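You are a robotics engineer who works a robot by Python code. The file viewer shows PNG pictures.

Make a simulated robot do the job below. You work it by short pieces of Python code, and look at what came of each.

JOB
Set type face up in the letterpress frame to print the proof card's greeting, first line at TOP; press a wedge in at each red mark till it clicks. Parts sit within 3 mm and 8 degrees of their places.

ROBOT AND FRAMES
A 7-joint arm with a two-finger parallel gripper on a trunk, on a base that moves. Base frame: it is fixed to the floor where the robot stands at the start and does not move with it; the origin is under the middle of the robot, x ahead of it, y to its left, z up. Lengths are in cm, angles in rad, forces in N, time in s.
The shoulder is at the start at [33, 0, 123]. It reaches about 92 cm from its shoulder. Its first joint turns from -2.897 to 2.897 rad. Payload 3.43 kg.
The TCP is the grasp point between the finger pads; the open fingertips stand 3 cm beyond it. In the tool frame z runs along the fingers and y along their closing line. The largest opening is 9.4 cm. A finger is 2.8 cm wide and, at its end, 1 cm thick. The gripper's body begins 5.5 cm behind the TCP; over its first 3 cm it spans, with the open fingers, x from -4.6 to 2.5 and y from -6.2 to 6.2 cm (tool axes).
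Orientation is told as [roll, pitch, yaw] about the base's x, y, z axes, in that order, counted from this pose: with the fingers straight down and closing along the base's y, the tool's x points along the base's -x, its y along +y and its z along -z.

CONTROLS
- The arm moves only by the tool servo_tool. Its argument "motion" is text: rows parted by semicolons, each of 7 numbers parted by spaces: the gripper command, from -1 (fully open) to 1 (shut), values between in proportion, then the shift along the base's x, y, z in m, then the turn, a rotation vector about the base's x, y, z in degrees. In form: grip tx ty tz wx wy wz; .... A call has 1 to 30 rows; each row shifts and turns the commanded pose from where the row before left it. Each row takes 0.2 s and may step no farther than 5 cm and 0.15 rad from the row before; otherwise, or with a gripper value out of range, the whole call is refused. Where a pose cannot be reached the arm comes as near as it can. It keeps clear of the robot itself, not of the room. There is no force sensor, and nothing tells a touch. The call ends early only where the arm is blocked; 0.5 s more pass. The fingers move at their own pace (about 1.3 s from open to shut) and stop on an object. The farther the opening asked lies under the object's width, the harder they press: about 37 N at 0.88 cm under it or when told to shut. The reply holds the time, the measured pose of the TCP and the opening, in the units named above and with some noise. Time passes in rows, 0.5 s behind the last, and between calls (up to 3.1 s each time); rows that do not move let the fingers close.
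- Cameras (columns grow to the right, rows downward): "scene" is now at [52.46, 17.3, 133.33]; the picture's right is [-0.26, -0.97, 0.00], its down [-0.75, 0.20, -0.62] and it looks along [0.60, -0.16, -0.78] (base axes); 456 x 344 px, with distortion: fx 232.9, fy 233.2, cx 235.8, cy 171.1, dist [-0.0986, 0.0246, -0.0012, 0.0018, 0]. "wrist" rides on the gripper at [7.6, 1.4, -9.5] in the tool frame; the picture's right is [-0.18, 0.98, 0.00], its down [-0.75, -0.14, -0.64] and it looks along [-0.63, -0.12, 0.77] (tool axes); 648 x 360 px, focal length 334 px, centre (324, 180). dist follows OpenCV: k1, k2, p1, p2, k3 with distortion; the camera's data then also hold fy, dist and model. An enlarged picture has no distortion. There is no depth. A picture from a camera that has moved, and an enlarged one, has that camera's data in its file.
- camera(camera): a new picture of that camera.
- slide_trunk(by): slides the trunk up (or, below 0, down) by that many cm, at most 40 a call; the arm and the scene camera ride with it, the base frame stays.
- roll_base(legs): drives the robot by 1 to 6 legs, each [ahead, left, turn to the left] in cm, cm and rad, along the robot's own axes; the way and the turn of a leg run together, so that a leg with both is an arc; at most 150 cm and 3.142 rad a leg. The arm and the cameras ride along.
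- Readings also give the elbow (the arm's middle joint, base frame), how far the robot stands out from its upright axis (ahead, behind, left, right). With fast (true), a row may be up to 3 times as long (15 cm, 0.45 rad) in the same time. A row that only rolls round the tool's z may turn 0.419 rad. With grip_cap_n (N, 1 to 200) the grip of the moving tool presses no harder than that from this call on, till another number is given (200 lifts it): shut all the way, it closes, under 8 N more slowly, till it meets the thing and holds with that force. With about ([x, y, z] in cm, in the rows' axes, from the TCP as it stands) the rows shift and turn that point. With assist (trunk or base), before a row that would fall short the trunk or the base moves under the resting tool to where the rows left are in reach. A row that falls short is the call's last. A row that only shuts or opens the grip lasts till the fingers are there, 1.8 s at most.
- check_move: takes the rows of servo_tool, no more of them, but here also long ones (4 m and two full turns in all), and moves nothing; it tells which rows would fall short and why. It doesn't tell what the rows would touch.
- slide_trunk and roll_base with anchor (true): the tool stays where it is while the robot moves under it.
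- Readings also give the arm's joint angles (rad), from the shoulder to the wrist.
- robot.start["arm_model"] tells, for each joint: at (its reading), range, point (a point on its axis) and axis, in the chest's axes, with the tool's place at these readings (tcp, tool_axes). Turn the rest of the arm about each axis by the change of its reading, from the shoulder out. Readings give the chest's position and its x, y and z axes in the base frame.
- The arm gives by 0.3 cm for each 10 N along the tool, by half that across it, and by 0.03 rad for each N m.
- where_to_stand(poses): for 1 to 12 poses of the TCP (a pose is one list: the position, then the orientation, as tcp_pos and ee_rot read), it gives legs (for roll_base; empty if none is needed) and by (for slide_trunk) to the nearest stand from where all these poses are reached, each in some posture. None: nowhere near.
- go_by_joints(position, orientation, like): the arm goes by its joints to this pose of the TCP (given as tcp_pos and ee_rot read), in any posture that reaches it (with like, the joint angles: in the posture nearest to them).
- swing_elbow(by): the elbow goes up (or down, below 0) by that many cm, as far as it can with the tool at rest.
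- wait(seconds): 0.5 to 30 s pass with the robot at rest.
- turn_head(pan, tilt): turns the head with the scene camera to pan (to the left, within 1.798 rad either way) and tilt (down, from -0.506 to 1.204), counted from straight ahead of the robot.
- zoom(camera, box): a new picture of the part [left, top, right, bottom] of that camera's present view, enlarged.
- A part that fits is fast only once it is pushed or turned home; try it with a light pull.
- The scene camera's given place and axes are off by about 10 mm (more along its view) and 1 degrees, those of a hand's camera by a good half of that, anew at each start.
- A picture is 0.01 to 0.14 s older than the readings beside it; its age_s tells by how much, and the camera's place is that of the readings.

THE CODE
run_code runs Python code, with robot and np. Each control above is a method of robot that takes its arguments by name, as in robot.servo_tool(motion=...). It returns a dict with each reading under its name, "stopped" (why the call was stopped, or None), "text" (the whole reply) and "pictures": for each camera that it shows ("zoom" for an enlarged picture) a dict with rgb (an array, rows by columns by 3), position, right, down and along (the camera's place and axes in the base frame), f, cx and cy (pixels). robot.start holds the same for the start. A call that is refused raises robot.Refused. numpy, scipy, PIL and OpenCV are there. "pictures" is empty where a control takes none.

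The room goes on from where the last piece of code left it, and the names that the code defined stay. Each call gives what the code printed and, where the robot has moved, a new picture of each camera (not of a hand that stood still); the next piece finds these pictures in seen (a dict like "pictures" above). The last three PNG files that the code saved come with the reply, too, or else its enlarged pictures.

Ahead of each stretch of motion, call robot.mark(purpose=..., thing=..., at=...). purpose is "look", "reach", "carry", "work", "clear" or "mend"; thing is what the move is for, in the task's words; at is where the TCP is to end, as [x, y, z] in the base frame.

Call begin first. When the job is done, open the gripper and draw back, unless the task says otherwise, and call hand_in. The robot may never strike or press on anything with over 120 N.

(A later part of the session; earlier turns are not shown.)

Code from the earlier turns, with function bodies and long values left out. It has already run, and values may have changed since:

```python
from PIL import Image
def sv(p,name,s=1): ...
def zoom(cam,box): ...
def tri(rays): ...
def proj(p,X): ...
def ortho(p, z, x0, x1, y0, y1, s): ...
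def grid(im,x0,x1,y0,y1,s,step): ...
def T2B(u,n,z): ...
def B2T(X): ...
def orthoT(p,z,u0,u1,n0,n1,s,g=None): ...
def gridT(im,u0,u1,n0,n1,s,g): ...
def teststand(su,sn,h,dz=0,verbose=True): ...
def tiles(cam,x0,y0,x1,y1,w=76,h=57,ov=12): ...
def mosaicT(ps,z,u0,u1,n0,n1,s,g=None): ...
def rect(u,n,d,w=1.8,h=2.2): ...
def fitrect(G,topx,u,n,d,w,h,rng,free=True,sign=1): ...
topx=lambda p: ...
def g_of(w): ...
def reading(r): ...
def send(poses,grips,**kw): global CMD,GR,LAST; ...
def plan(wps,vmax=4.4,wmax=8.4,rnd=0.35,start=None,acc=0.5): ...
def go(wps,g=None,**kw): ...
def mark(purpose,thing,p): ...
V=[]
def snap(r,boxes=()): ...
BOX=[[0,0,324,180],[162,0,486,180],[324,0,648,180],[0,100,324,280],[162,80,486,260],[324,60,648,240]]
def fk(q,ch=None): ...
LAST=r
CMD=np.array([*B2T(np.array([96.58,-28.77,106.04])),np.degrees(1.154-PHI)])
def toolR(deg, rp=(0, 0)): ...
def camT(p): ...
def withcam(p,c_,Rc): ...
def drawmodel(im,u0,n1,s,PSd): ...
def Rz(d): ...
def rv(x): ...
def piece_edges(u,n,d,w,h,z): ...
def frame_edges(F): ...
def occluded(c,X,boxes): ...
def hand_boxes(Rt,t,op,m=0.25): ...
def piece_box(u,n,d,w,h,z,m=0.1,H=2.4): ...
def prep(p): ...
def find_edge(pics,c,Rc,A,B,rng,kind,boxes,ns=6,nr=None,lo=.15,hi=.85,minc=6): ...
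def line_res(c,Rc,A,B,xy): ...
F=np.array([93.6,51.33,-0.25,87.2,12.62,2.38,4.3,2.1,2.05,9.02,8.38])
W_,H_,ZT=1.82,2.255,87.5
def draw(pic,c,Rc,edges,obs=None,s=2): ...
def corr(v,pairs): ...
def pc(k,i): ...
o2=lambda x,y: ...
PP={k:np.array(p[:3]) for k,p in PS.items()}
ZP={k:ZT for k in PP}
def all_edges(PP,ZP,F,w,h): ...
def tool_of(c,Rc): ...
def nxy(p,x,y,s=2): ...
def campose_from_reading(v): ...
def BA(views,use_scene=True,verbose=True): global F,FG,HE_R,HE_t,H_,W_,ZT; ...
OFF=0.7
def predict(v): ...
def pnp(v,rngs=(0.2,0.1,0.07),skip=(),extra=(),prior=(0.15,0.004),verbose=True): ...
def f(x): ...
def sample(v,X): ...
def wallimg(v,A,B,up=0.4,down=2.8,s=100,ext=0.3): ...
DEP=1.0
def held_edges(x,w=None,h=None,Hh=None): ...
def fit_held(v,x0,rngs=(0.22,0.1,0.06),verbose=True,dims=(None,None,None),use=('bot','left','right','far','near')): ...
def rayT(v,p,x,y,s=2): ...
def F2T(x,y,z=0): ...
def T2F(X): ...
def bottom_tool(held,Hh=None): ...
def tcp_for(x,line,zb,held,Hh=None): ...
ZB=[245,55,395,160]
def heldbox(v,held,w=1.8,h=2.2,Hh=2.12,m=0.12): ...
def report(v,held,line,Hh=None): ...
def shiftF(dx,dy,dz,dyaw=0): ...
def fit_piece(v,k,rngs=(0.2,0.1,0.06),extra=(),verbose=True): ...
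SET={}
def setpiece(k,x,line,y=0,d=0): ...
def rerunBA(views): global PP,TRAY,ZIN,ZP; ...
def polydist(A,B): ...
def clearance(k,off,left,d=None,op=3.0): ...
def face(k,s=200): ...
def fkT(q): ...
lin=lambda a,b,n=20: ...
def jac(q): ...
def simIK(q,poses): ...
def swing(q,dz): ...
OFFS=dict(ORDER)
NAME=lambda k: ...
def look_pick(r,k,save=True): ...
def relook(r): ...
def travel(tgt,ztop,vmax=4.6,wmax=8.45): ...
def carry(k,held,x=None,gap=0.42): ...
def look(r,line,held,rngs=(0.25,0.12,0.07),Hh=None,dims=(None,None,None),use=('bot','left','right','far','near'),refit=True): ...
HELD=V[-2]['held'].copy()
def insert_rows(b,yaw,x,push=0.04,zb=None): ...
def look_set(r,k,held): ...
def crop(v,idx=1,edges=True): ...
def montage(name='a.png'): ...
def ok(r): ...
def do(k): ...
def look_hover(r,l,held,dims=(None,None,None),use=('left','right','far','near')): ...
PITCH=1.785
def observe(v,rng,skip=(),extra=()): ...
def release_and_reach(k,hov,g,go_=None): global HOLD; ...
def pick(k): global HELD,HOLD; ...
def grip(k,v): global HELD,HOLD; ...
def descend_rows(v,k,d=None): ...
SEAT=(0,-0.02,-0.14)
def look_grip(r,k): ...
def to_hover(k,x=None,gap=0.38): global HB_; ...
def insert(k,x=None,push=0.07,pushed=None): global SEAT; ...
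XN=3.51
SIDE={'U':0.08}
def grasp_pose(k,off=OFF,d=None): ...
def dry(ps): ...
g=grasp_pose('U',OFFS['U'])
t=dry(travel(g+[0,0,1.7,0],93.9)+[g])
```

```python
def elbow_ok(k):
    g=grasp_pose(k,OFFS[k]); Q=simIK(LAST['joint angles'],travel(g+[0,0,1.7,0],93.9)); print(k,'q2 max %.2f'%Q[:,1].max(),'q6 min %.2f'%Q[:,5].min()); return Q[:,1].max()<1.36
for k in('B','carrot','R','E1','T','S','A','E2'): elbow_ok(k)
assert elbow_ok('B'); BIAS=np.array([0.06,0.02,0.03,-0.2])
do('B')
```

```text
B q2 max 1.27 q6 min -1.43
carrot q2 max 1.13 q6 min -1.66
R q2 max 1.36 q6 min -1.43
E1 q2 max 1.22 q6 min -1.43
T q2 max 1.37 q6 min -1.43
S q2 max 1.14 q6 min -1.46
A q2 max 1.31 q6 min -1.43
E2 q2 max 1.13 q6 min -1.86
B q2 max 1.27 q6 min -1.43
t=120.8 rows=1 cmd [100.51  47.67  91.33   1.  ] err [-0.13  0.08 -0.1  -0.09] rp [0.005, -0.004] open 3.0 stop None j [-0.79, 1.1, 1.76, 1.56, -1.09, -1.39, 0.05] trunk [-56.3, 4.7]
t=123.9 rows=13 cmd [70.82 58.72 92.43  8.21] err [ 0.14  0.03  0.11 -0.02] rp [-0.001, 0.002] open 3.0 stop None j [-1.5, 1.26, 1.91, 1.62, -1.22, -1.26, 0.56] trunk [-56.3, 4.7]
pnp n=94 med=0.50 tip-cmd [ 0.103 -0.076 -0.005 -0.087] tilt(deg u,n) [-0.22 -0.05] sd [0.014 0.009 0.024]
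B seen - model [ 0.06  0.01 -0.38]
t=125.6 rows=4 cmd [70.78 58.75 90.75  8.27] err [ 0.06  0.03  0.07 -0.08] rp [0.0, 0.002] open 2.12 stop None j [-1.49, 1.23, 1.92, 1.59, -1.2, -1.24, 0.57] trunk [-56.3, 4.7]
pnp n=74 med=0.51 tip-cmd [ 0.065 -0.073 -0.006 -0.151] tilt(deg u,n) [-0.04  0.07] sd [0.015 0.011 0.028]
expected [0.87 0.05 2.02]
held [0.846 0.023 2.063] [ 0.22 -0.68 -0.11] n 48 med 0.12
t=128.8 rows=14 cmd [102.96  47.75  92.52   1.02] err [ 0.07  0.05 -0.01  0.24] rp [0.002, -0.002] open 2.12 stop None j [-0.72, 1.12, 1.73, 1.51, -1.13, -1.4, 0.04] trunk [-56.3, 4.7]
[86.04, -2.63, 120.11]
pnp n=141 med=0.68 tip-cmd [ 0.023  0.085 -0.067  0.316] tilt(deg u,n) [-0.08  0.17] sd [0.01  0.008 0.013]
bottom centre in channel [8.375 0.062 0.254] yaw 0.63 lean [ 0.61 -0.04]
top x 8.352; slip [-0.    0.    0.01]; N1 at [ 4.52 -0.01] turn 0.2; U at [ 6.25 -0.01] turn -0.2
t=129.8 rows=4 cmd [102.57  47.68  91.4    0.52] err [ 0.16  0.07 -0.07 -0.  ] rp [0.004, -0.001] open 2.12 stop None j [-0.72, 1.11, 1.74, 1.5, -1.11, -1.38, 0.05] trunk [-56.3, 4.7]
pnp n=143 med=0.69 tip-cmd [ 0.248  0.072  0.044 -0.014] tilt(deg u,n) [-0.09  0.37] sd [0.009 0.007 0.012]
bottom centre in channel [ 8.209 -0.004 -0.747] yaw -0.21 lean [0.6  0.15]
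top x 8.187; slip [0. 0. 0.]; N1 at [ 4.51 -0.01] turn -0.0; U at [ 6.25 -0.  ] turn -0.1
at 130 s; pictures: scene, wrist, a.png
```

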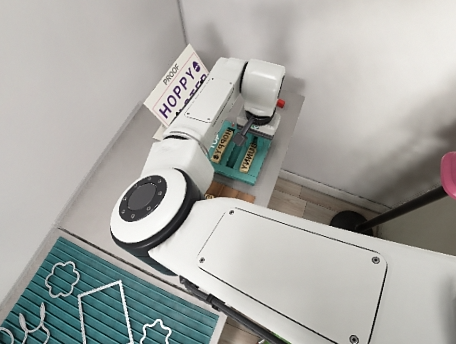

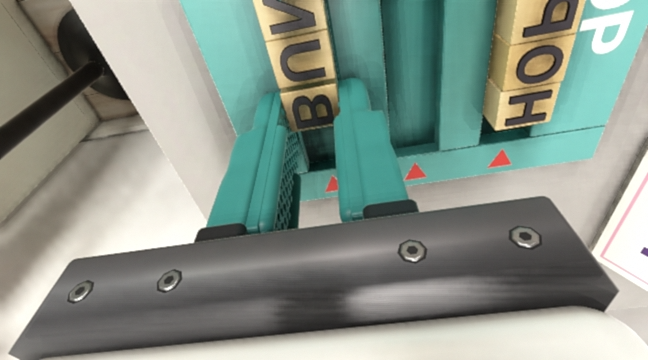

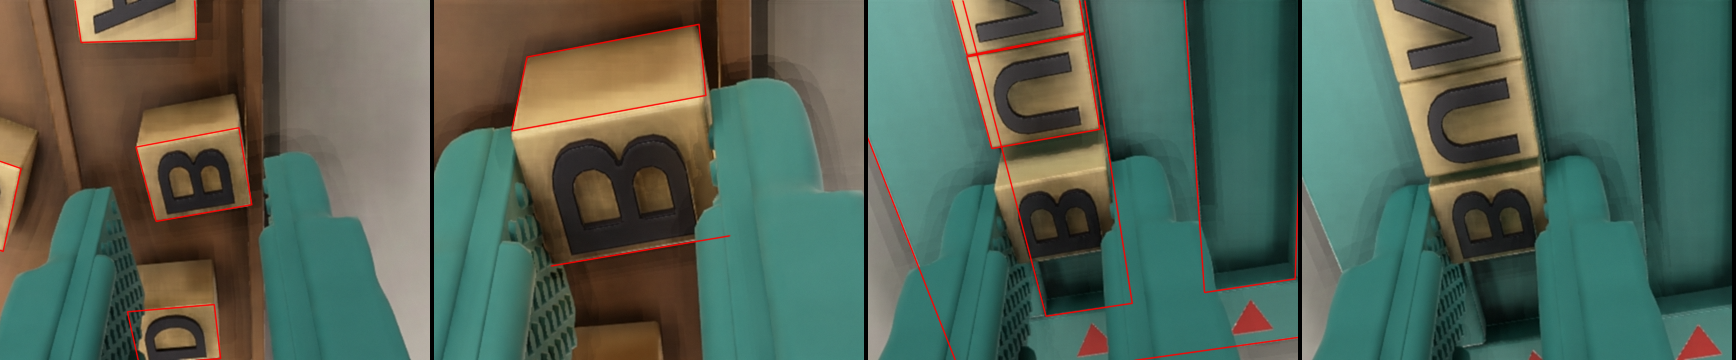

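```python
print(SEAT); SEAT=(-0.17,0,-0.05)
pick('carrot'); to_hover('carrot'); insert('carrot',push=0.14)
```

```text
(np.float64(-0.15492439685990256), 0, np.float64(-0.05308419254454866))
t=130.8 rows=2 cmd [102.4   47.68  91.35   0.52] err [ 0.08 -0.14  0.11 -0.  ] rp [0.004, -0.001] open 3.01 stop None j [-0.72, 1.11, 1.75, 1.51, -1.11, -1.38, 0.05] trunk [-56.3, 4.7]
t=134.9 rows=18 cmd [84.17 45.84 92.43 93.82] err [-0.09  0.01 -0.02 -0.14] rp [-0.001, -0.001] open 3.01 stop None j [-1.41, 0.93, 1.82, 1.96, -0.89, -1.61, -1.32] trunk [-56.3, 4.7]
pnp n=185 med=0.54 tip-cmd [-0.009 -0.068 -0.009 -0.13 ] tilt(deg u,n) [ 0.03 -0.32] sd [0.009 0.006 0.006]
carrot seen - model [ 0.03  0.   -0.06]
t=137.3 rows=4 cmd [84.2  45.87 90.76 93.91] err [-0.01 -0.06 -0.03  0.06] rp [0.0, -0.001] open 2.12 stop None j [-1.42, 0.91, 1.84, 1.92, -0.86, -1.58, -1.31] trunk [-56.3, 4.7]
pnp n=113 med=0.42 tip-cmd [ 0.041 -0.004  0.059  0.209] tilt(deg u,n) [ 0.01 -0.29] sd [0.009 0.006 0.005]
expected [0.87 0.08 2.09]
held [0.852 0.022 2.091] [ 0.08 -0.72  0.08] n 50 med 0.19
t=141.4 rows=18 cmd [104.75  47.77  92.54   1.02] err [-0.12 -0.08 -0.01  0.3 ] rp [-0.001, -0.003] open 2.12 stop None j [-0.66, 1.13, 1.71, 1.46, -1.14, -1.4, 0.04] trunk [-56.3, 4.7]
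[87.33, -3.7, 120.24]
pnp n=116 med=0.70 tip-cmd [-0.089 -0.011  0.018  0.286] tilt(deg u,n) [-0.08  0.11] sd [0.012 0.009 0.014]
bottom centre in channel [10.047 -0.034  0.339] yaw 0.40 lean [0.64 0.04]
top x 10.023; slip [-0.   -0.    0.01]; U at [ 6.29 -0.01] turn -0.2; B at [ 8.04 -0.01] turn 0.2
t=142.4 rows=4 cmd [104.4   47.76  91.39   0.7 ] err [-0.1   0.05 -0.04  0.1 ] rp [0.003, -0.003] open 2.12 stop None j [-0.67, 1.11, 1.73, 1.45, -1.12, -1.38, 0.05] trunk [-56.3, 4.7]
pnp n=117 med=0.80 tip-cmd [ 0.026  0.031 -0.015  0.31 ] tilt(deg u,n) [-0.09  0.28] sd [0.011 0.008 0.013]
bottom centre in channel [ 9.816  0.006 -0.849] yaw 0.10 lean [0.63 0.2 ]
top x 9.793; slip [-0.  0. -0.]; U at [ 6.26 -0.02] turn 0.0; B at [ 8.03 -0.01] turn 0.1
at 142 s; pictures: scene, wrist, a.png
```

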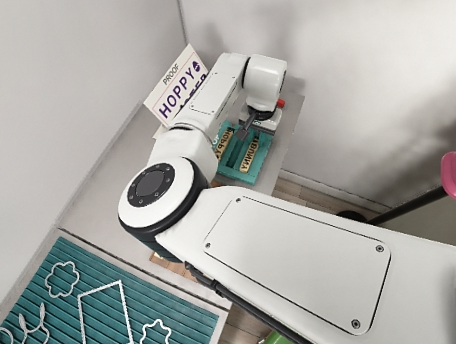

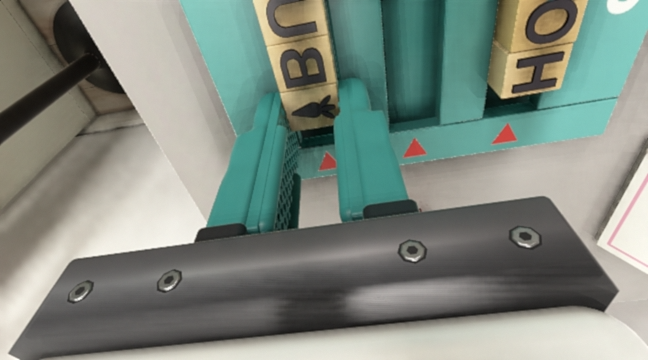

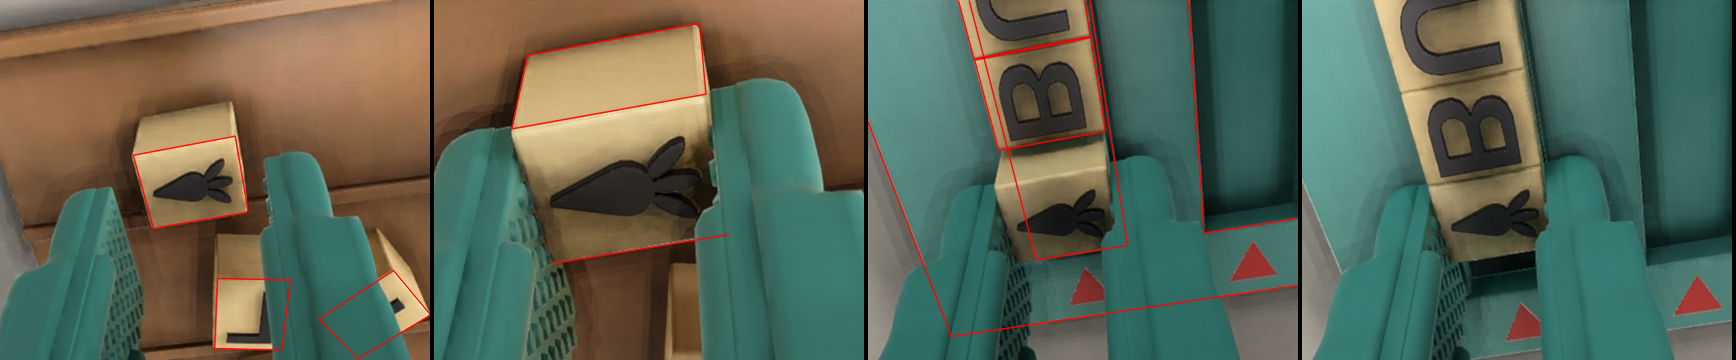

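```python
def ok(r):
    assert not r['stopped'],r['stopped']; assert r['joint angles'][1]<1.43,'elbow high'
def rimcheck(v,l,held):
    """n-offset of the channel's two long rims against the model, from points near the held piece"""
    E=frame_edges(F); bx=hand_boxes(v['Rt'],v['t'],v['open'],m=0.03)+[heldbox(v,held,m=0.03)]+[piece_box(*PP[j],W_,H_,ZP[j],m=0.03) for j in SET]; out=[]
    for e in(0,2):
        A,B=E[('F',l,e)]; o=find_edge(v['z'],v['c'],v['R'],A,B,0.1,'slot',bx,ns=80,lo=.005,hi=.995); ys=[]
        for xy in o:
            d=v['R']@np.r_[xy,1]; X=T2F(v['c']+d*(F[3]-v['c'][2])/d[2]); ys.append(X[1]-(1-l)*F[6]-(e-1)*F[5]/2)
        out.append((len(ys),round(float(np.median(ys)),3) if ys else None))
    return out
for vv,l in((V[5],0),(V[-2],2),(V[-6],2)):
    keep=dict(SET)
    if vv is V[5]: SET.clear(); vv['Rt'],vv['t']=tool_of(vv['c'],vv['R'])
    print(rimcheck(vv,l,vv['held'])); SET.update(keep)
BIAS=np.array([-0.05,-0.03,-0.03,-0.1])
pick('R'); to_hover('R',gap=0.35); print('rims',rimcheck(V[-1],1,HELD))
E=all_edges(PP,ZP,F,W_,H_); v=V[-1]; Image.fromarray(draw(v['pic'],v['c'],v['R'],E.values(),v['obs'],2)[:500]).save('b.png')
```

```text
[(13, -0.02), (6, -0.009)]
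[(0, None), (0, None)]
[(3, 0.055), (0, None)]
t=143.3 rows=1 cmd [104.4   47.76  91.39   0.7 ] err [-0.12 -0.2  -0.02 -0.01] rp [0.001, -0.004] open 3.03 stop None j [-0.67, 1.11, 1.73, 1.46, -1.12, -1.38, 0.05] trunk [-56.3, 4.7]
t=146.5 rows=14 cmd [ 71.53  48.33  92.43 -15.15] err [ 0.04 -0.19  0.11  0.36] rp [0.0, 0.0] open 3.03 stop None j [-1.57, 1.35, 2.1, 1.96, -1.13, -1.19, 0.64] trunk [-56.3, 4.7]
pnp n=54 med=0.29 tip-cmd [ 0.126 -0.298  0.147  0.531] tilt(deg u,n) [-0.11  0.21] sd [0.016 0.013 0.021]
R seen - model [-0.01  0.01 -0.62]
t=148.5 rows=4 cmd [ 71.47  48.56  90.66 -15.52] err [-0.02 -0.17 -0.    0.22] rp [0.0, 0.004] open 2.1 stop None j [-1.56, 1.32, 2.12, 1.91, -1.11, -1.17, 0.67] trunk [-56.3, 4.7]
pnp n=40 med=0.31 tip-cmd [ 0.067 -0.162  0.101  0.327] tilt(deg u,n) [-0.2  0.2] sd [0.023 0.011 0.056]
expected [ 0.85 -0.06  2.04]
held [0.851 0.022 2.077] [ 0.2  -0.91  0.  ] n 50 med 0.1
t=151.4 rows=12 cmd [95.83 51.89 92.59  0.92] err [ 0.05 -0.1   0.02  0.05] rp [0.006, 0.002] open 2.1 stop None j [-0.91, 1.17, 1.8, 1.57, -1.15, -1.37, 0.16] trunk [-56.3, 4.7]
[80.52, 1.08, 121.31]
pnp n=128 med=0.45 tip-cmd [ 0.035 -0.022  0.01  -0.175] tilt(deg u,n) [-0.68  0.22] sd [0.008 0.009 0.007]
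bottom centre in channel [1.313 0.013 0.4  ] yaw -0.08 lean [0.23 0.03]
top x 1.305; slip [-0.    0.01  0.02]
rims [(30, -0.006), (3, 0.046)]
at 151 s; pictures: scene, wrist, a.png, b.png
```

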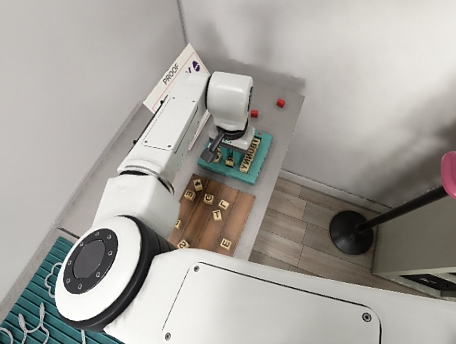

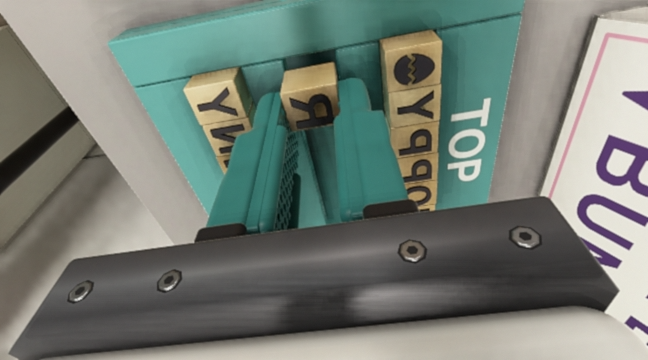

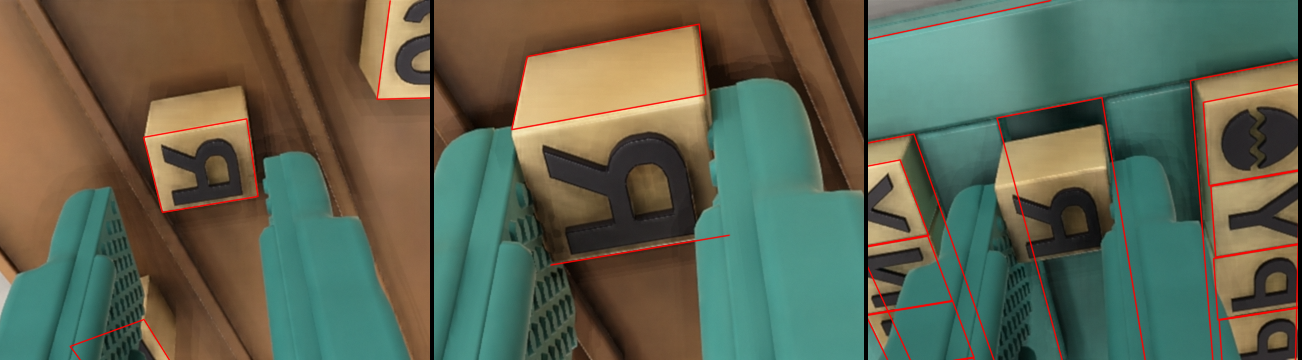

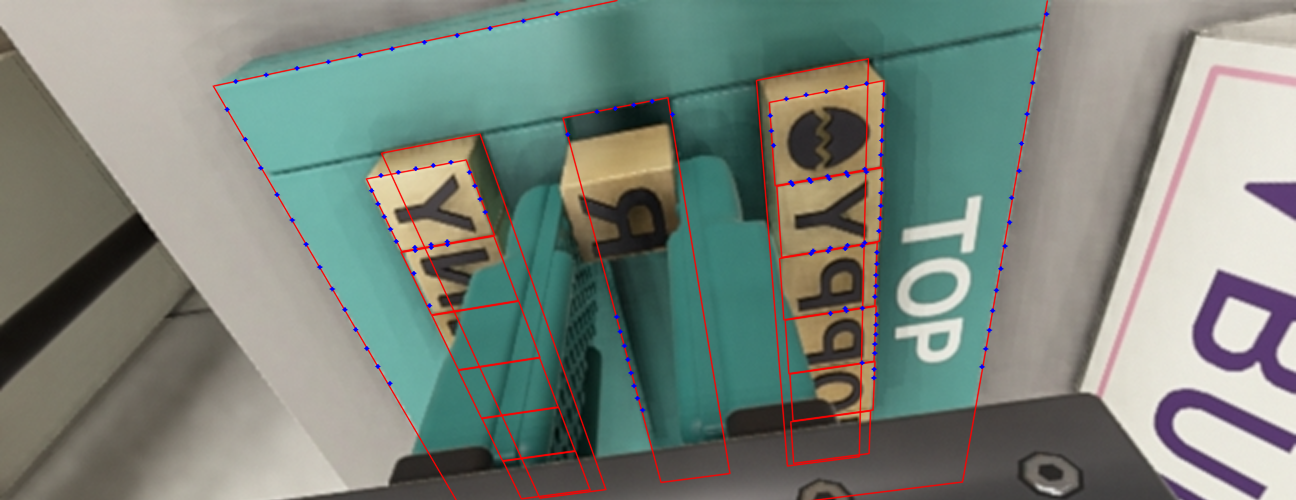

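```python
insert('R',push=0.08); montage('b.png')
OFFS['E1']=0.78; print(clearance('E1',0.78,[j for j in PP if j not in SET]))
BIAS=np.array([0.0,-0.03,0.0,-0.1])
pick('E1'); to_hover('E1'); print('rims',rimcheck(V[-1],1,HELD)); insert('E1',push=0.1)
```

```text
t=152.5 rows=4 cmd [95.34 51.85 91.4   0.98] err [ 0.24  0.02 -0.02 -0.12] rp [0.007, 0.0] open 2.1 stop None j [-0.92, 1.16, 1.82, 1.56, -1.14, -1.34, 0.17] trunk [-56.3, 4.7]
pnp n=101 med=0.56 tip-cmd [ 0.132  0.038  0.02  -0.341] tilt(deg u,n) [-0.38  0.2 ] sd [0.007 0.01  0.007]
bottom centre in channel [ 0.925  0.033 -0.785] yaw -0.18 lean [0.53 0.01]
top x 0.905; slip [0. 0. 0.]
(0.37, 'heart')
t=153.2 rows=1 cmd [95.34 51.85 91.4   0.98] err [-0.   -0.02 -0.22  0.28] rp [0.001, -0.004] open 2.99 stop None j [-0.92, 1.16, 1.82, 1.56, -1.15, -1.34, 0.17] trunk [-56.3, 4.7]
t=155.7 rows=10 cmd [83.08 57.96 92.43  2.09] err [-0.16 -0.07 -0.01  0.2 ] rp [-0.002, -0.004] open 2.99 stop None j [-1.22, 1.23, 1.87, 1.58, -1.21, -1.29, 0.42] trunk [-56.3, 4.7]
pnp n=83 med=0.26 tip-cmd [-0.117 -0.265 -0.065  0.187] tilt(deg u,n) [ 0.08 -0.12] sd [0.017 0.012 0.022]
E1 seen - model [ 0.01 -0.01 -1.05]
t=157.5 rows=4 cmd [83.19 58.16 90.79  1.96] err [-0.07 -0.1  -0.1   0.33] rp [0.005, 0.0] open 2.09 stop None j [-1.2, 1.2, 1.88, 1.54, -1.19, -1.27, 0.44] trunk [-56.3, 4.7]
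pnp n=65 med=0.25 tip-cmd [-0.051 -0.135 -0.136  0.331] tilt(deg u,n) [-0.15  0.35] sd [0.021 0.013 0.022]
expected [ 0.85 -0.05  1.92]
held [0.822 0.018 1.962] [ 0.3  -0.57 -0.16] n 50 med 0.15
t=159.9 rows=10 cmd [97.58 51.93 92.45  0.92] err [ 0.08  0.01 -0.05  0.28] rp [-0.002, -0.003] open 2.09 stop None j [-0.86, 1.16, 1.78, 1.52, -1.17, -1.35, 0.16] trunk [-56.3, 4.7]
[82.25, 0.44, 121.42]
pnp n=158 med=0.53 tip-cmd [ 0.099  0.118 -0.101  0.294] tilt(deg u,n) [-0.   -0.31] sd [0.007 0.007 0.007]
bottom centre in channel [3.158 0.135 0.249] yaw 0.55 lean [ 0.56 -0.6 ]
top x 3.137; slip [ 0.  0. -0.]; R at [0.9  0.03] turn 0.3
rims [(24, -0.009), (0, None)]
t=161.1 rows=4 cmd [97.02 51.79 91.34  0.48] err [ 0.23  0.1  -0.02  0.04] rp [0.004, -0.007] open 2.09 stop None j [-0.87, 1.15, 1.8, 1.52, -1.15, -1.34, 0.17] trunk [-56.3, 4.7]
pnp n=146 med=0.57 tip-cmd [0.2   0.1   0.003 0.002] tilt(deg u,n) [0.08 0.12] sd [0.006 0.006 0.007]
bottom centre in channel [ 2.701  0.009 -0.758] yaw -0.18 lean [ 0.65 -0.18]
top x 2.677; slip [ 0. -0.  0.]; R at [0.91 0.03] turn -2.5
at 161 s; pictures: scene, wrist, b.png, a.png
```

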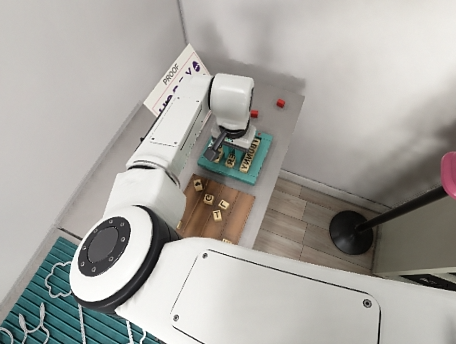

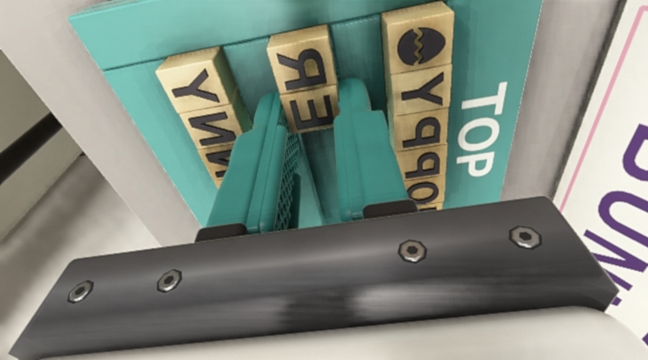

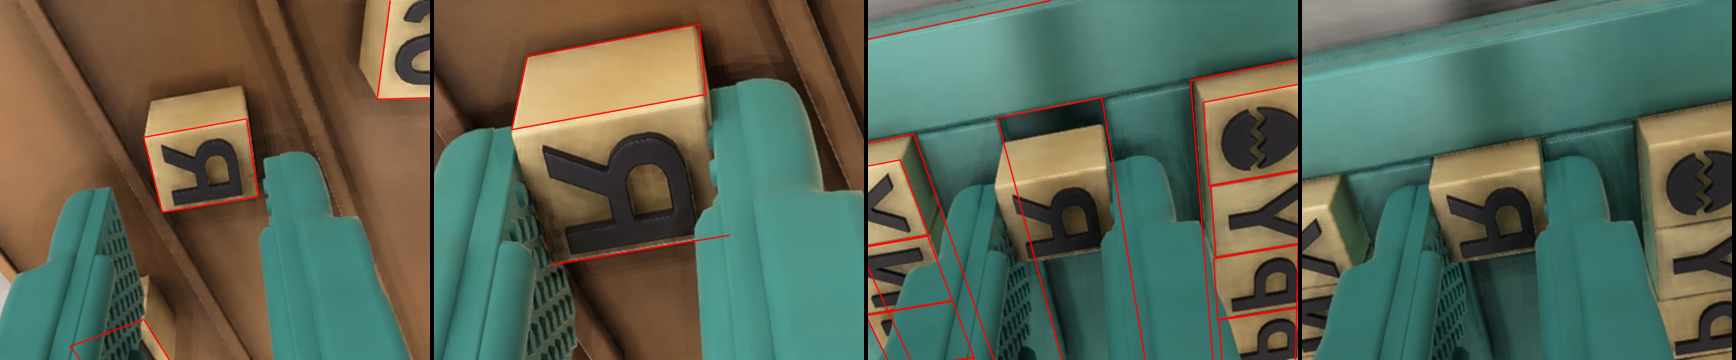

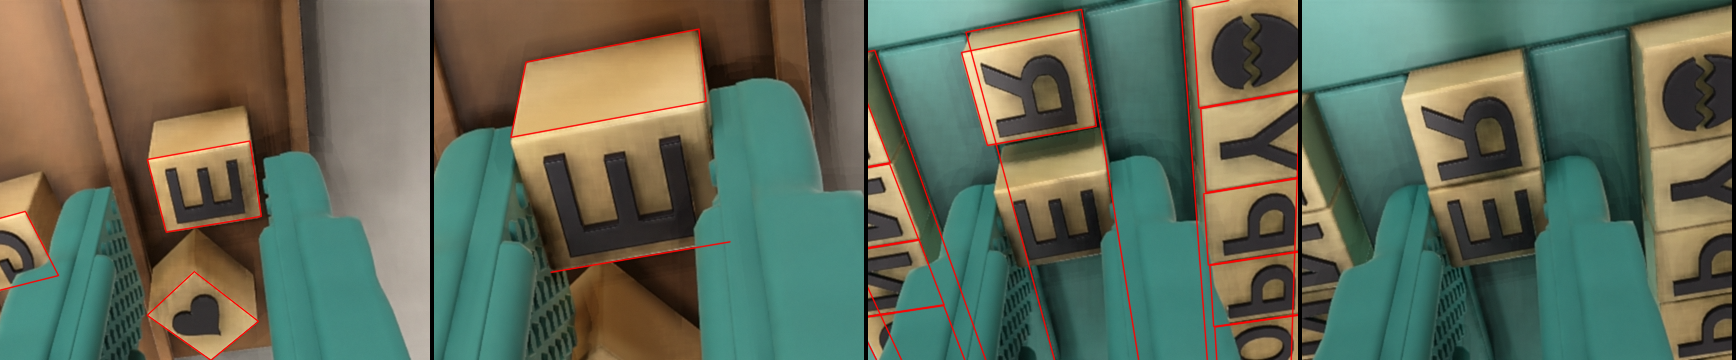

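```python
SIDE['T']=-0.07; OFFS['T']=-0.95; print(clearance('T',OFFS['T'],[j for j in PP if j not in SET])); elbow_ok('T')
BIAS=np.array([0.05,0.03,-0.02,0.0])
pick('T')
XT=PITCH*2.5+(1.37-0.89-HELD[0])+0.4; print(XT)
to_hover('T',x=XT,gap=0.05); print('rims',rimcheck(V[-1],1,HELD))
```

```text
(0.25, 'L')
T q2 max 1.38 q6 min -1.37
t=162.1 rows=1 cmd [97.02 51.79 91.34  0.48] err [ 0.06 -0.1  -0.07  0.15] rp [0.002, 0.003] open 3.01 stop None j [-0.87, 1.15, 1.8, 1.52, -1.15, -1.34, 0.17] trunk [-56.3, 4.7]
t=165.1 rows=13 cmd [ 79.56  49.86  92.43 -55.5 ] err [-0.07 -0.03 -0.05  0.27] rp [0.004, -0.003] open 3.01 stop None j [-1.31, 1.36, 2.08, 1.87, -1.19, -1.16, 1.2] trunk [-56.3, 4.7]
pnp n=60 med=0.37 tip-cmd [-0.039 -0.178 -0.043  0.32 ] tilt(deg u,n) [0.51 0.04] sd [0.009 0.014 0.011]
T seen - model [-0.01 -0.03 -0.38]
t=166.7 rows=4 cmd [ 79.62  49.98  90.78 -55.73] err [-0.16 -0.05  0.04  0.09] rp [0.001, -0.001] open 2.13 stop None j [-1.29, 1.34, 2.11, 1.83, -1.18, -1.13, 1.21] trunk [-56.3, 4.7]
pnp n=53 med=0.32 tip-cmd [ 0.004 -0.156  0.007  0.258] tilt(deg u,n) [0.38 0.03] sd [0.009 0.011 0.01 ]
expected [-0.89  0.04  2.06]
held [-0.937  0.004  2.1  ] [ 0.11 -0.16 -0.04] n 37 med 0.2
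6.27994661861049
t=169.9 rows=13 cmd [99.06 51.89 92.6   0.82] err [ 0.03 -0.03 -0.1  -0.13] rp [-0.002, -0.004] open 2.13 stop None j [-0.81, 1.18, 1.78, 1.49, -1.18, -1.34, 0.15] trunk [-56.3, 4.7]
[83.69, -0.43, 121.78]
pnp n=185 med=0.62 tip-cmd [ 0.083  0.024 -0.112 -0.094] tilt(deg u,n) [ 0.08 -0.1 ] sd [0.007 0.007 0.007]
bottom centre in channel [ 6.364 -0.01   0.259] yaw -0.05 lean [ 0.23 -0.22]
top x 6.355; slip [ 0.01  0.   -0.  ]; E1 at [2.7  0.03] turn -0.4
rims [(18, -0.014), (3, 0.005)]
at 170 s; pictures: scene, wrist, a.png
```

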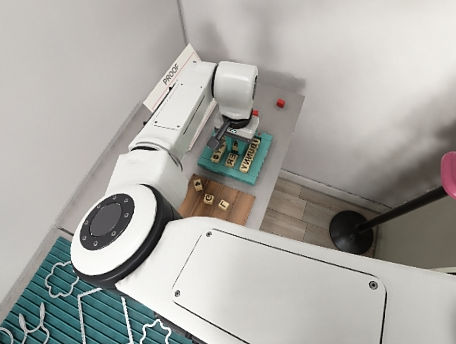

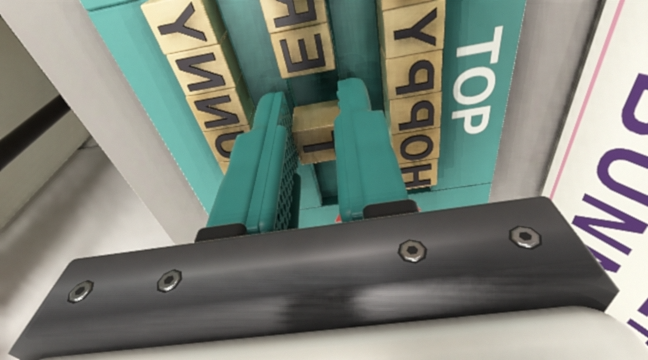

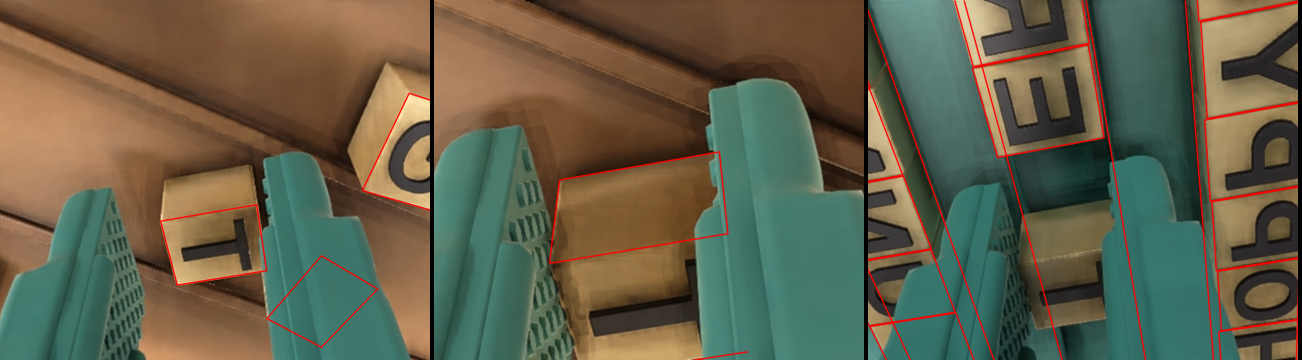

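```python
insert('T',x=XT,push=0.03); montage('b.png')
XT=float(T2F(V[-1]['t']+V[-1]['Rt']@HELD[:3])[0]); setpiece('T',XT,1,0.0); ZP['T']=F[3]+1.35
if SEAT is not None: SEAT=(0,0,SEAT[2]) if SEAT[2]<-0.08 else None
print(XT,SEAT)
pick('S'); to_hover('S',x=XT+PITCH,gap=0.42); print('rims',rimcheck(V[-1],1,HELD))
```

```text
t=170.9 rows=4 cmd [98.96 51.87 91.49  0.86] err [-0.01  0.03  0.06 -0.12] rp [0.004, -0.004] open 2.13 stop None j [-0.82, 1.16, 1.79, 1.48, -1.17, -1.33, 0.16] trunk [-56.3, 4.7]
pnp n=185 med=0.62 tip-cmd [-0.007  0.038 -0.009 -0.135] tilt(deg u,n) [0.05 0.12] sd [0.005 0.006 0.006]
bottom centre in channel [ 6.169 -0.012 -0.753] yaw -0.05 lean [0.21 0.01]
top x 6.161; slip [ 0.  0. -0.]; E1 at [2.7  0.03] turn -0.2
6.1611219521088865 None
t=171.7 rows=1 cmd [98.96 51.87 91.49  0.86] err [-0.07 -0.14 -0.07 -0.17] rp [0.002, -0.003] open 3.03 stop None j [-0.81, 1.16, 1.79, 1.48, -1.17, -1.33, 0.16] trunk [-56.3, 4.7]
t=175.0 rows=14 cmd [70.61 54.41 92.43 66.17] err [ 0.05 -0.13 -0.01 -0.05] rp [-0.001, -0.001] open 3.03 stop None j [-1.62, 1.17, 1.88, 1.78, -1.1, -1.37, -0.5] trunk [-56.3, 4.7]
pnp n=84 med=0.43 tip-cmd [ 0.017 -0.207 -0.041 -0.036] tilt(deg u,n) [ 0.   -0.11] sd [0.008 0.014 0.015]
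S seen - model [ 0.   -0.   -0.18]
t=176.7 rows=4 cmd [70.63 54.56 90.78 66.19] err [-0.16 -0.    0.19 -0.07] rp [-0.001, 0.0] open 2.11 stop None j [-1.62, 1.14, 1.9, 1.74, -1.08, -1.35, -0.48] trunk [-56.3, 4.7]
pnp n=45 med=0.34 tip-cmd [-0.085 -0.236  0.089 -0.054] tilt(deg u,n) [-0.09 -0.08] sd [0.013 0.022 0.025]
expected [ 0.74 -0.02  2.14]
held [0.738 0.026 2.142] [ 0.07 -0.99  0.01] n 50 med 0.14
t=179.9 rows=14 cmd [102.74  51.92  92.64   0.82] err [-0.09 -0.19 -0.18  0.44] rp [0.003, -0.002] open 2.11 stop None j [-0.71, 1.16, 1.73, 1.4, -1.18, -1.35, 0.14] trunk [-56.3, 4.7]
[86.31, -2.4, 121.48]
pnp n=169 med=0.53 tip-cmd [-0.043 -0.011 -0.164  0.454] tilt(deg u,n) [0.   0.33] sd [0.007 0.007 0.007]
bottom centre in channel [ 8.272 -0.038  0.206] yaw 0.44 lean [1.   0.27]
top x 8.235; slip [-0.01 -0.01  0.01]; T at [ 6.14 -0.  ] turn 0.3
rims [(6, -0.066), (0, None)]
at 180 s; pictures: scene, wrist, b.png, a.png
```

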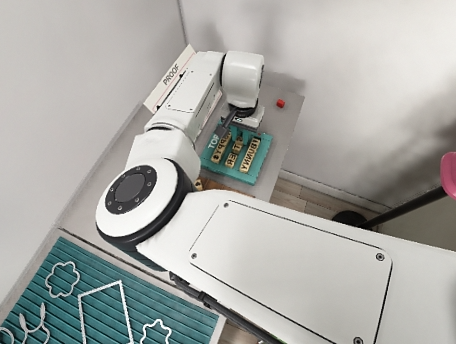

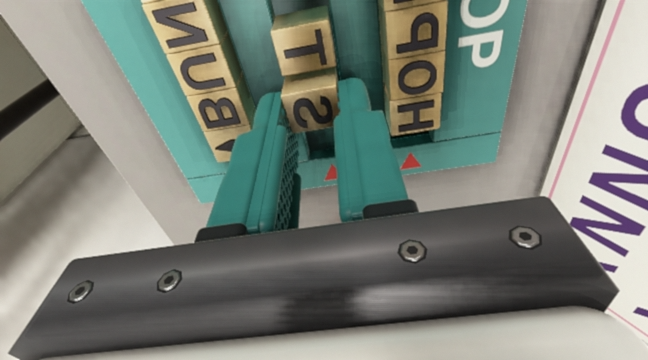

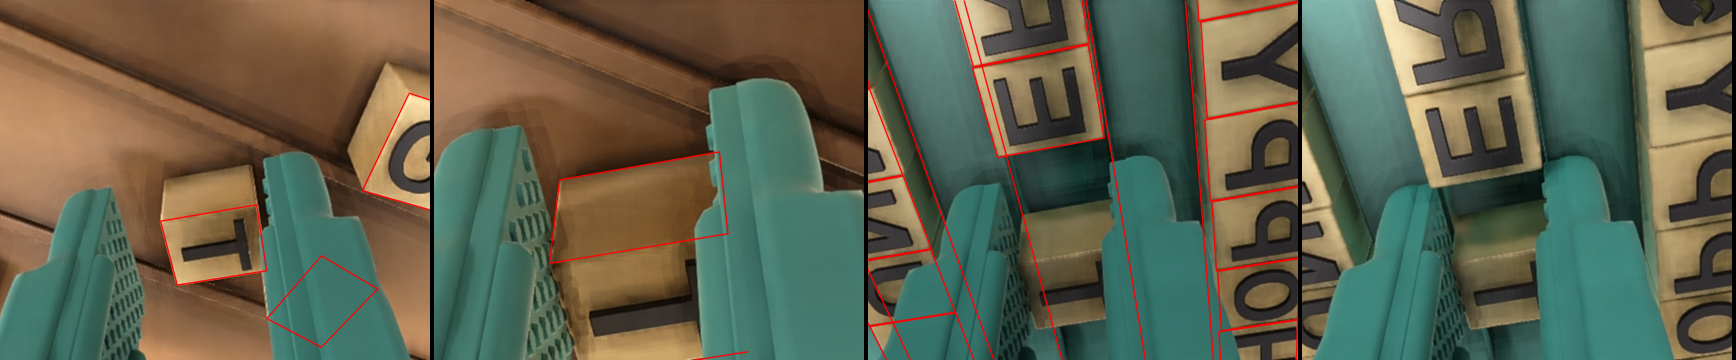

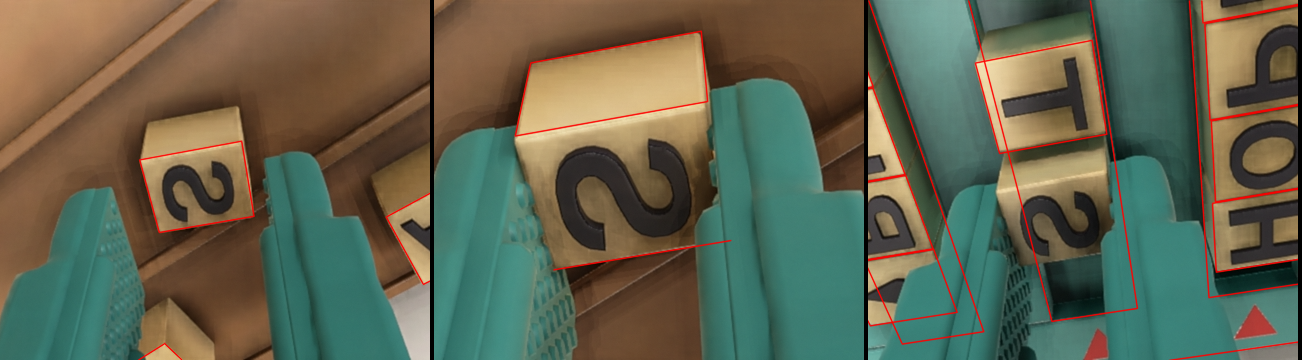

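```python
insert('S',push=0.1,pushed='T')
sv(zoom('wrist',[200,0,440,170]),'b.png',1.5)
```

```text
t=181.4 rows=6 cmd [100.65  51.89  91.56   0.47] err [-0.08  0.    0.    0.34] rp [0.009, -0.007] open 2.11 stop None j [-0.77, 1.14, 1.76, 1.44, -1.15, -1.34, 0.16] trunk [-56.3, 4.7]
pnp n=195 med=0.68 tip-cmd [ 0.057  0.015 -0.001  0.32 ] tilt(deg u,n) [0.17 0.68] sd [0.005 0.006 0.006]
bottom centre in channel [ 6.289 -0.008 -0.721] yaw -0.05 lean [1.17 0.61]
top x 6.246; slip [0. 0. 0.]; E1 at [ 2.72 -0.  ] turn 0.3; T at [4.48 0.01] turn 0.3
at 181 s; pictures: scene, wrist, a.png, b.png
```

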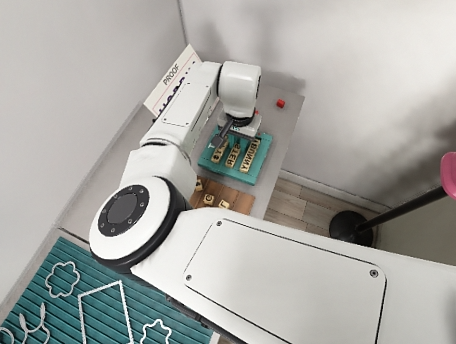

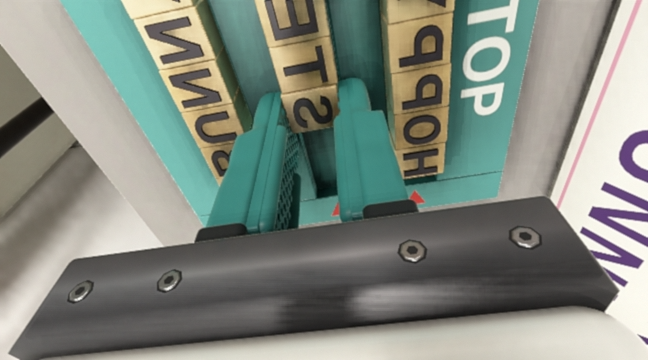

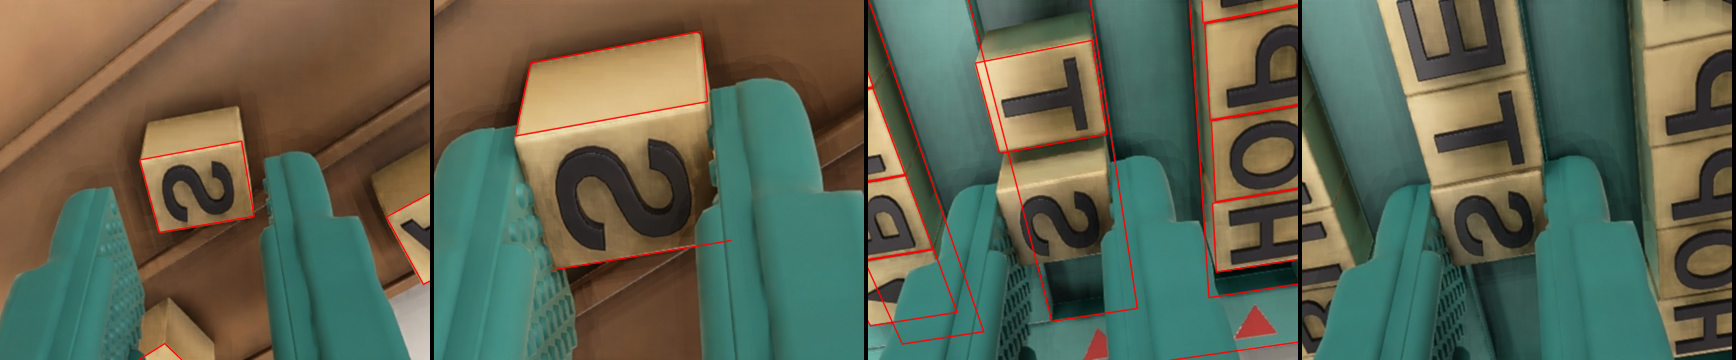

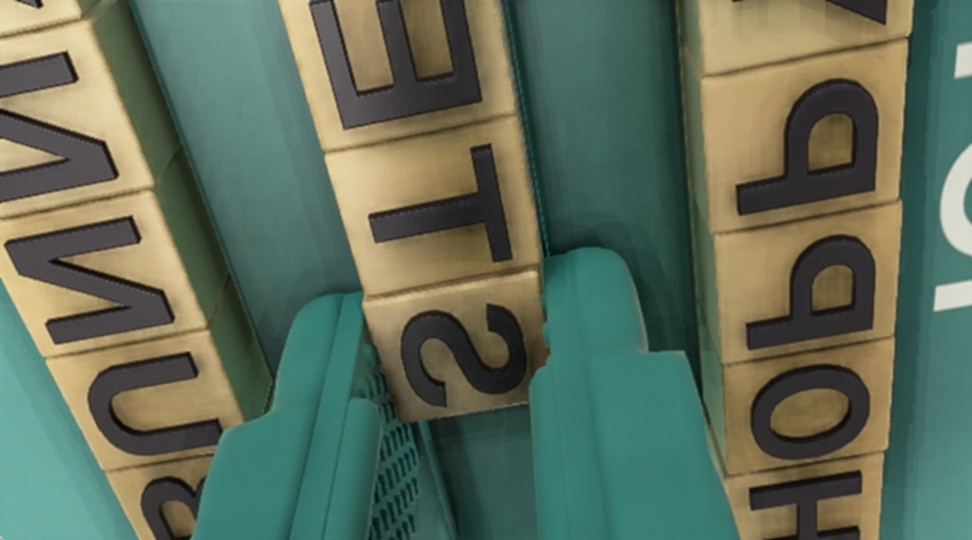

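```python
elbow_ok('A'); BIAS=np.array([0.02,0.0,-0.08,0.15])
pick('A'); to_hover('A'); print('rims',rimcheck(V[-1],1,HELD)); insert('A',push=0.11)
```

```text
A q2 max 1.32 q6 min -1.38
t=182.2 rows=1 cmd [100.65  51.89  91.56   0.47] err [ 0.   -0.27  0.06  0.16] rp [-0.003, -0.003] open 3.01 stop None j [-0.77, 1.14, 1.76, 1.44, -1.16, -1.34, 0.16] trunk [-56.3, 4.7]
t=185.4 rows=14 cmd [67.16 57.69 92.43 -0.85] err [-0.08 -0.03 -0.01 -0.06] rp [-0.002, -0.003] open 3.01 stop None j [-1.58, 1.32, 1.98, 1.66, -1.26, -1.2, 0.76] trunk [-56.3, 4.7]
pnp n=15 med=0.23 tip-cmd [-0.061 -0.218 -0.243 -0.043] tilt(deg u,n) [ 0.11 -0.14] sd [0.051 0.029 0.108]
A seen - model [ 0.01  0.   -0.16]
Traceback (most recent call last):
  File "code59", line 3, in <module>
    pick('A'); to_hover('A'); print('rims',rimcheck(V[-1],1,HELD)); insert('A',push=0.11)
    ~~~~^^^^^
  File "code45", line 23, in pick
    x=fit_piece(v,k,rngs=(0.1,0.06)); assert len(v['obs'])>25 and np.all(abs(v['eff']-v['cmd'])<[.5,.5,.4,1.5]) and np.linalg.norm((x-PP[k])[:2])<0.08,'check hover'
                                             ^^^^^^^^^^^^^^^^^^^^^^^^^^^^^^^^^^^^^^^^^^^^^^^^^^^^^^^^^^^^^^^^^^^^^^^^^^^^^^^^^^^^^^^^^^^^^^^^^^^^^^^^^
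AssertionError: check hover
at 185 s; pictures: scene, wrist, a.png
```

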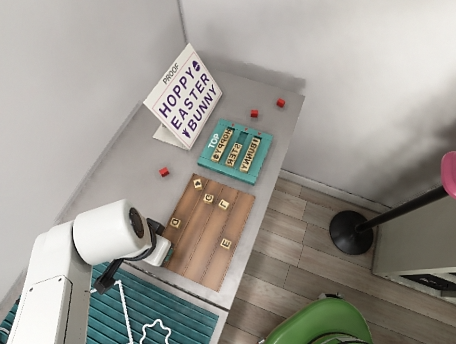

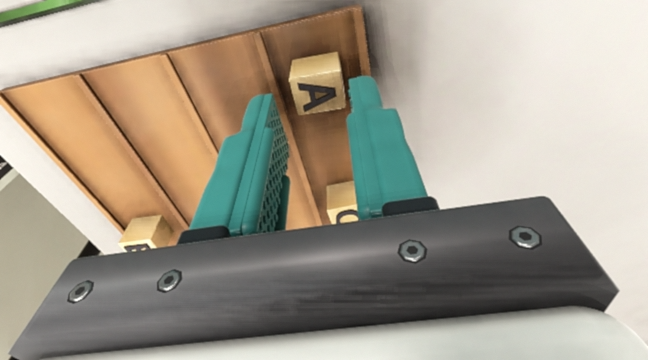

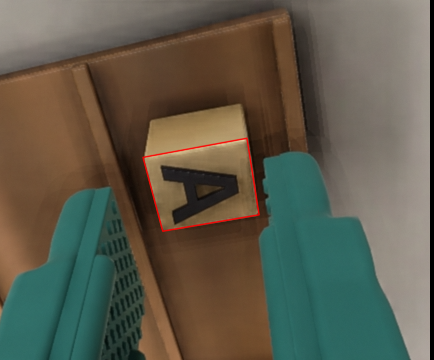

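```python
def pnp_sparse(v,**kw):
    v['read']=v['read'].copy(); v['read'][2]=0.5*(v['read'][2]+v['cmd'][2]); predict(v)
    return pnp(v,rngs=(0.2,0.1,0.07),prior=(np.array([0.2,0.2,0.04]),0.004),**kw)
v=pnp_sparse(V[-1])
def look_grip(r,k):
    v=snap(r,BOX+[ZB]); predict(v)
    x0=np.array([OFFS[k]-0.05,0.02,3.0-DEP+0.5*(v['read'][2]-grasp_pose(k)[2]),0,-0.01,0])
    return v,fit_held(v,x0,rngs=(0.25,0.12,0.06))
grip('A',v); to_hover('A'); print('rims',rimcheck(V[-1],1,HELD)); insert('A',push=0.11)
```

```text
pnp n=15 med=0.53 tip-cmd [-0.158 -0.176 -0.025 -0.048] tilt(deg u,n) [ 0.1  -0.13] sd [0.024 0.021 0.039]
t=187.0 rows=4 cmd [67.3  57.8  90.77 -0.82] err [-0.02 -0.04 -0.1  -0.1 ] rp [0.0, -0.003] open 2.15 stop None j [-1.57, 1.29, 1.99, 1.62, -1.24, -1.18, 0.77] trunk [-56.3, 4.7]
held [0.906 0.019 1.988] [ 0.24 -0.54 -0.06] n 50 med 0.08
t=190.3 rows=14 cmd [103.    51.97  92.55   0.67] err [-0.03 -0.33  0.2  -0.04] rp [0.001, -0.005] open 2.15 stop None j [-0.7, 1.17, 1.74, 1.4, -1.19, -1.35, 0.15] trunk [-56.3, 4.7]
[86.59, -2.98, 121.91]
pnp n=174 med=0.49 tip-cmd [ 0.124 -0.235  0.089  0.08 ] tilt(deg u,n) [0.1  0.09] sd [0.007 0.006 0.007]
bottom centre in channel [ 8.515 -0.233  0.517] yaw -0.01 lean [ 0.64 -0.15]
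top x 8.491; slip [-0.  0.  0.]; T at [4.51 0.01] turn -0.2; S at [ 6.26 -0.01] turn -0.2
rims [(3, 0.058), (6, -0.01)]
t=191.4 rows=4 cmd [102.43  52.12  91.31   0.68] err [ 0.14 -0.15  0.05 -0.11] rp [-0.001, -0.008] open 2.15 stop None j [-0.71, 1.15, 1.75, 1.38, -1.18, -1.32, 0.17] trunk [-56.3, 4.7]
pnp n=175 med=0.60 tip-cmd [ 0.138 -0.107 -0.017 -0.01 ] tilt(deg u,n) [0.45 0.23] sd [0.005 0.005 0.006]
bottom centre in channel [ 7.969  0.052 -0.837] yaw -0.09 lean [ 0.99 -0.02]
top x 7.932; slip [0. 0. 0.]; T at [4.39 0.  ] turn -0.0; S at [ 6.15 -0.01] turn -0.1
at 191 s; pictures: scene, wrist, a.png
```

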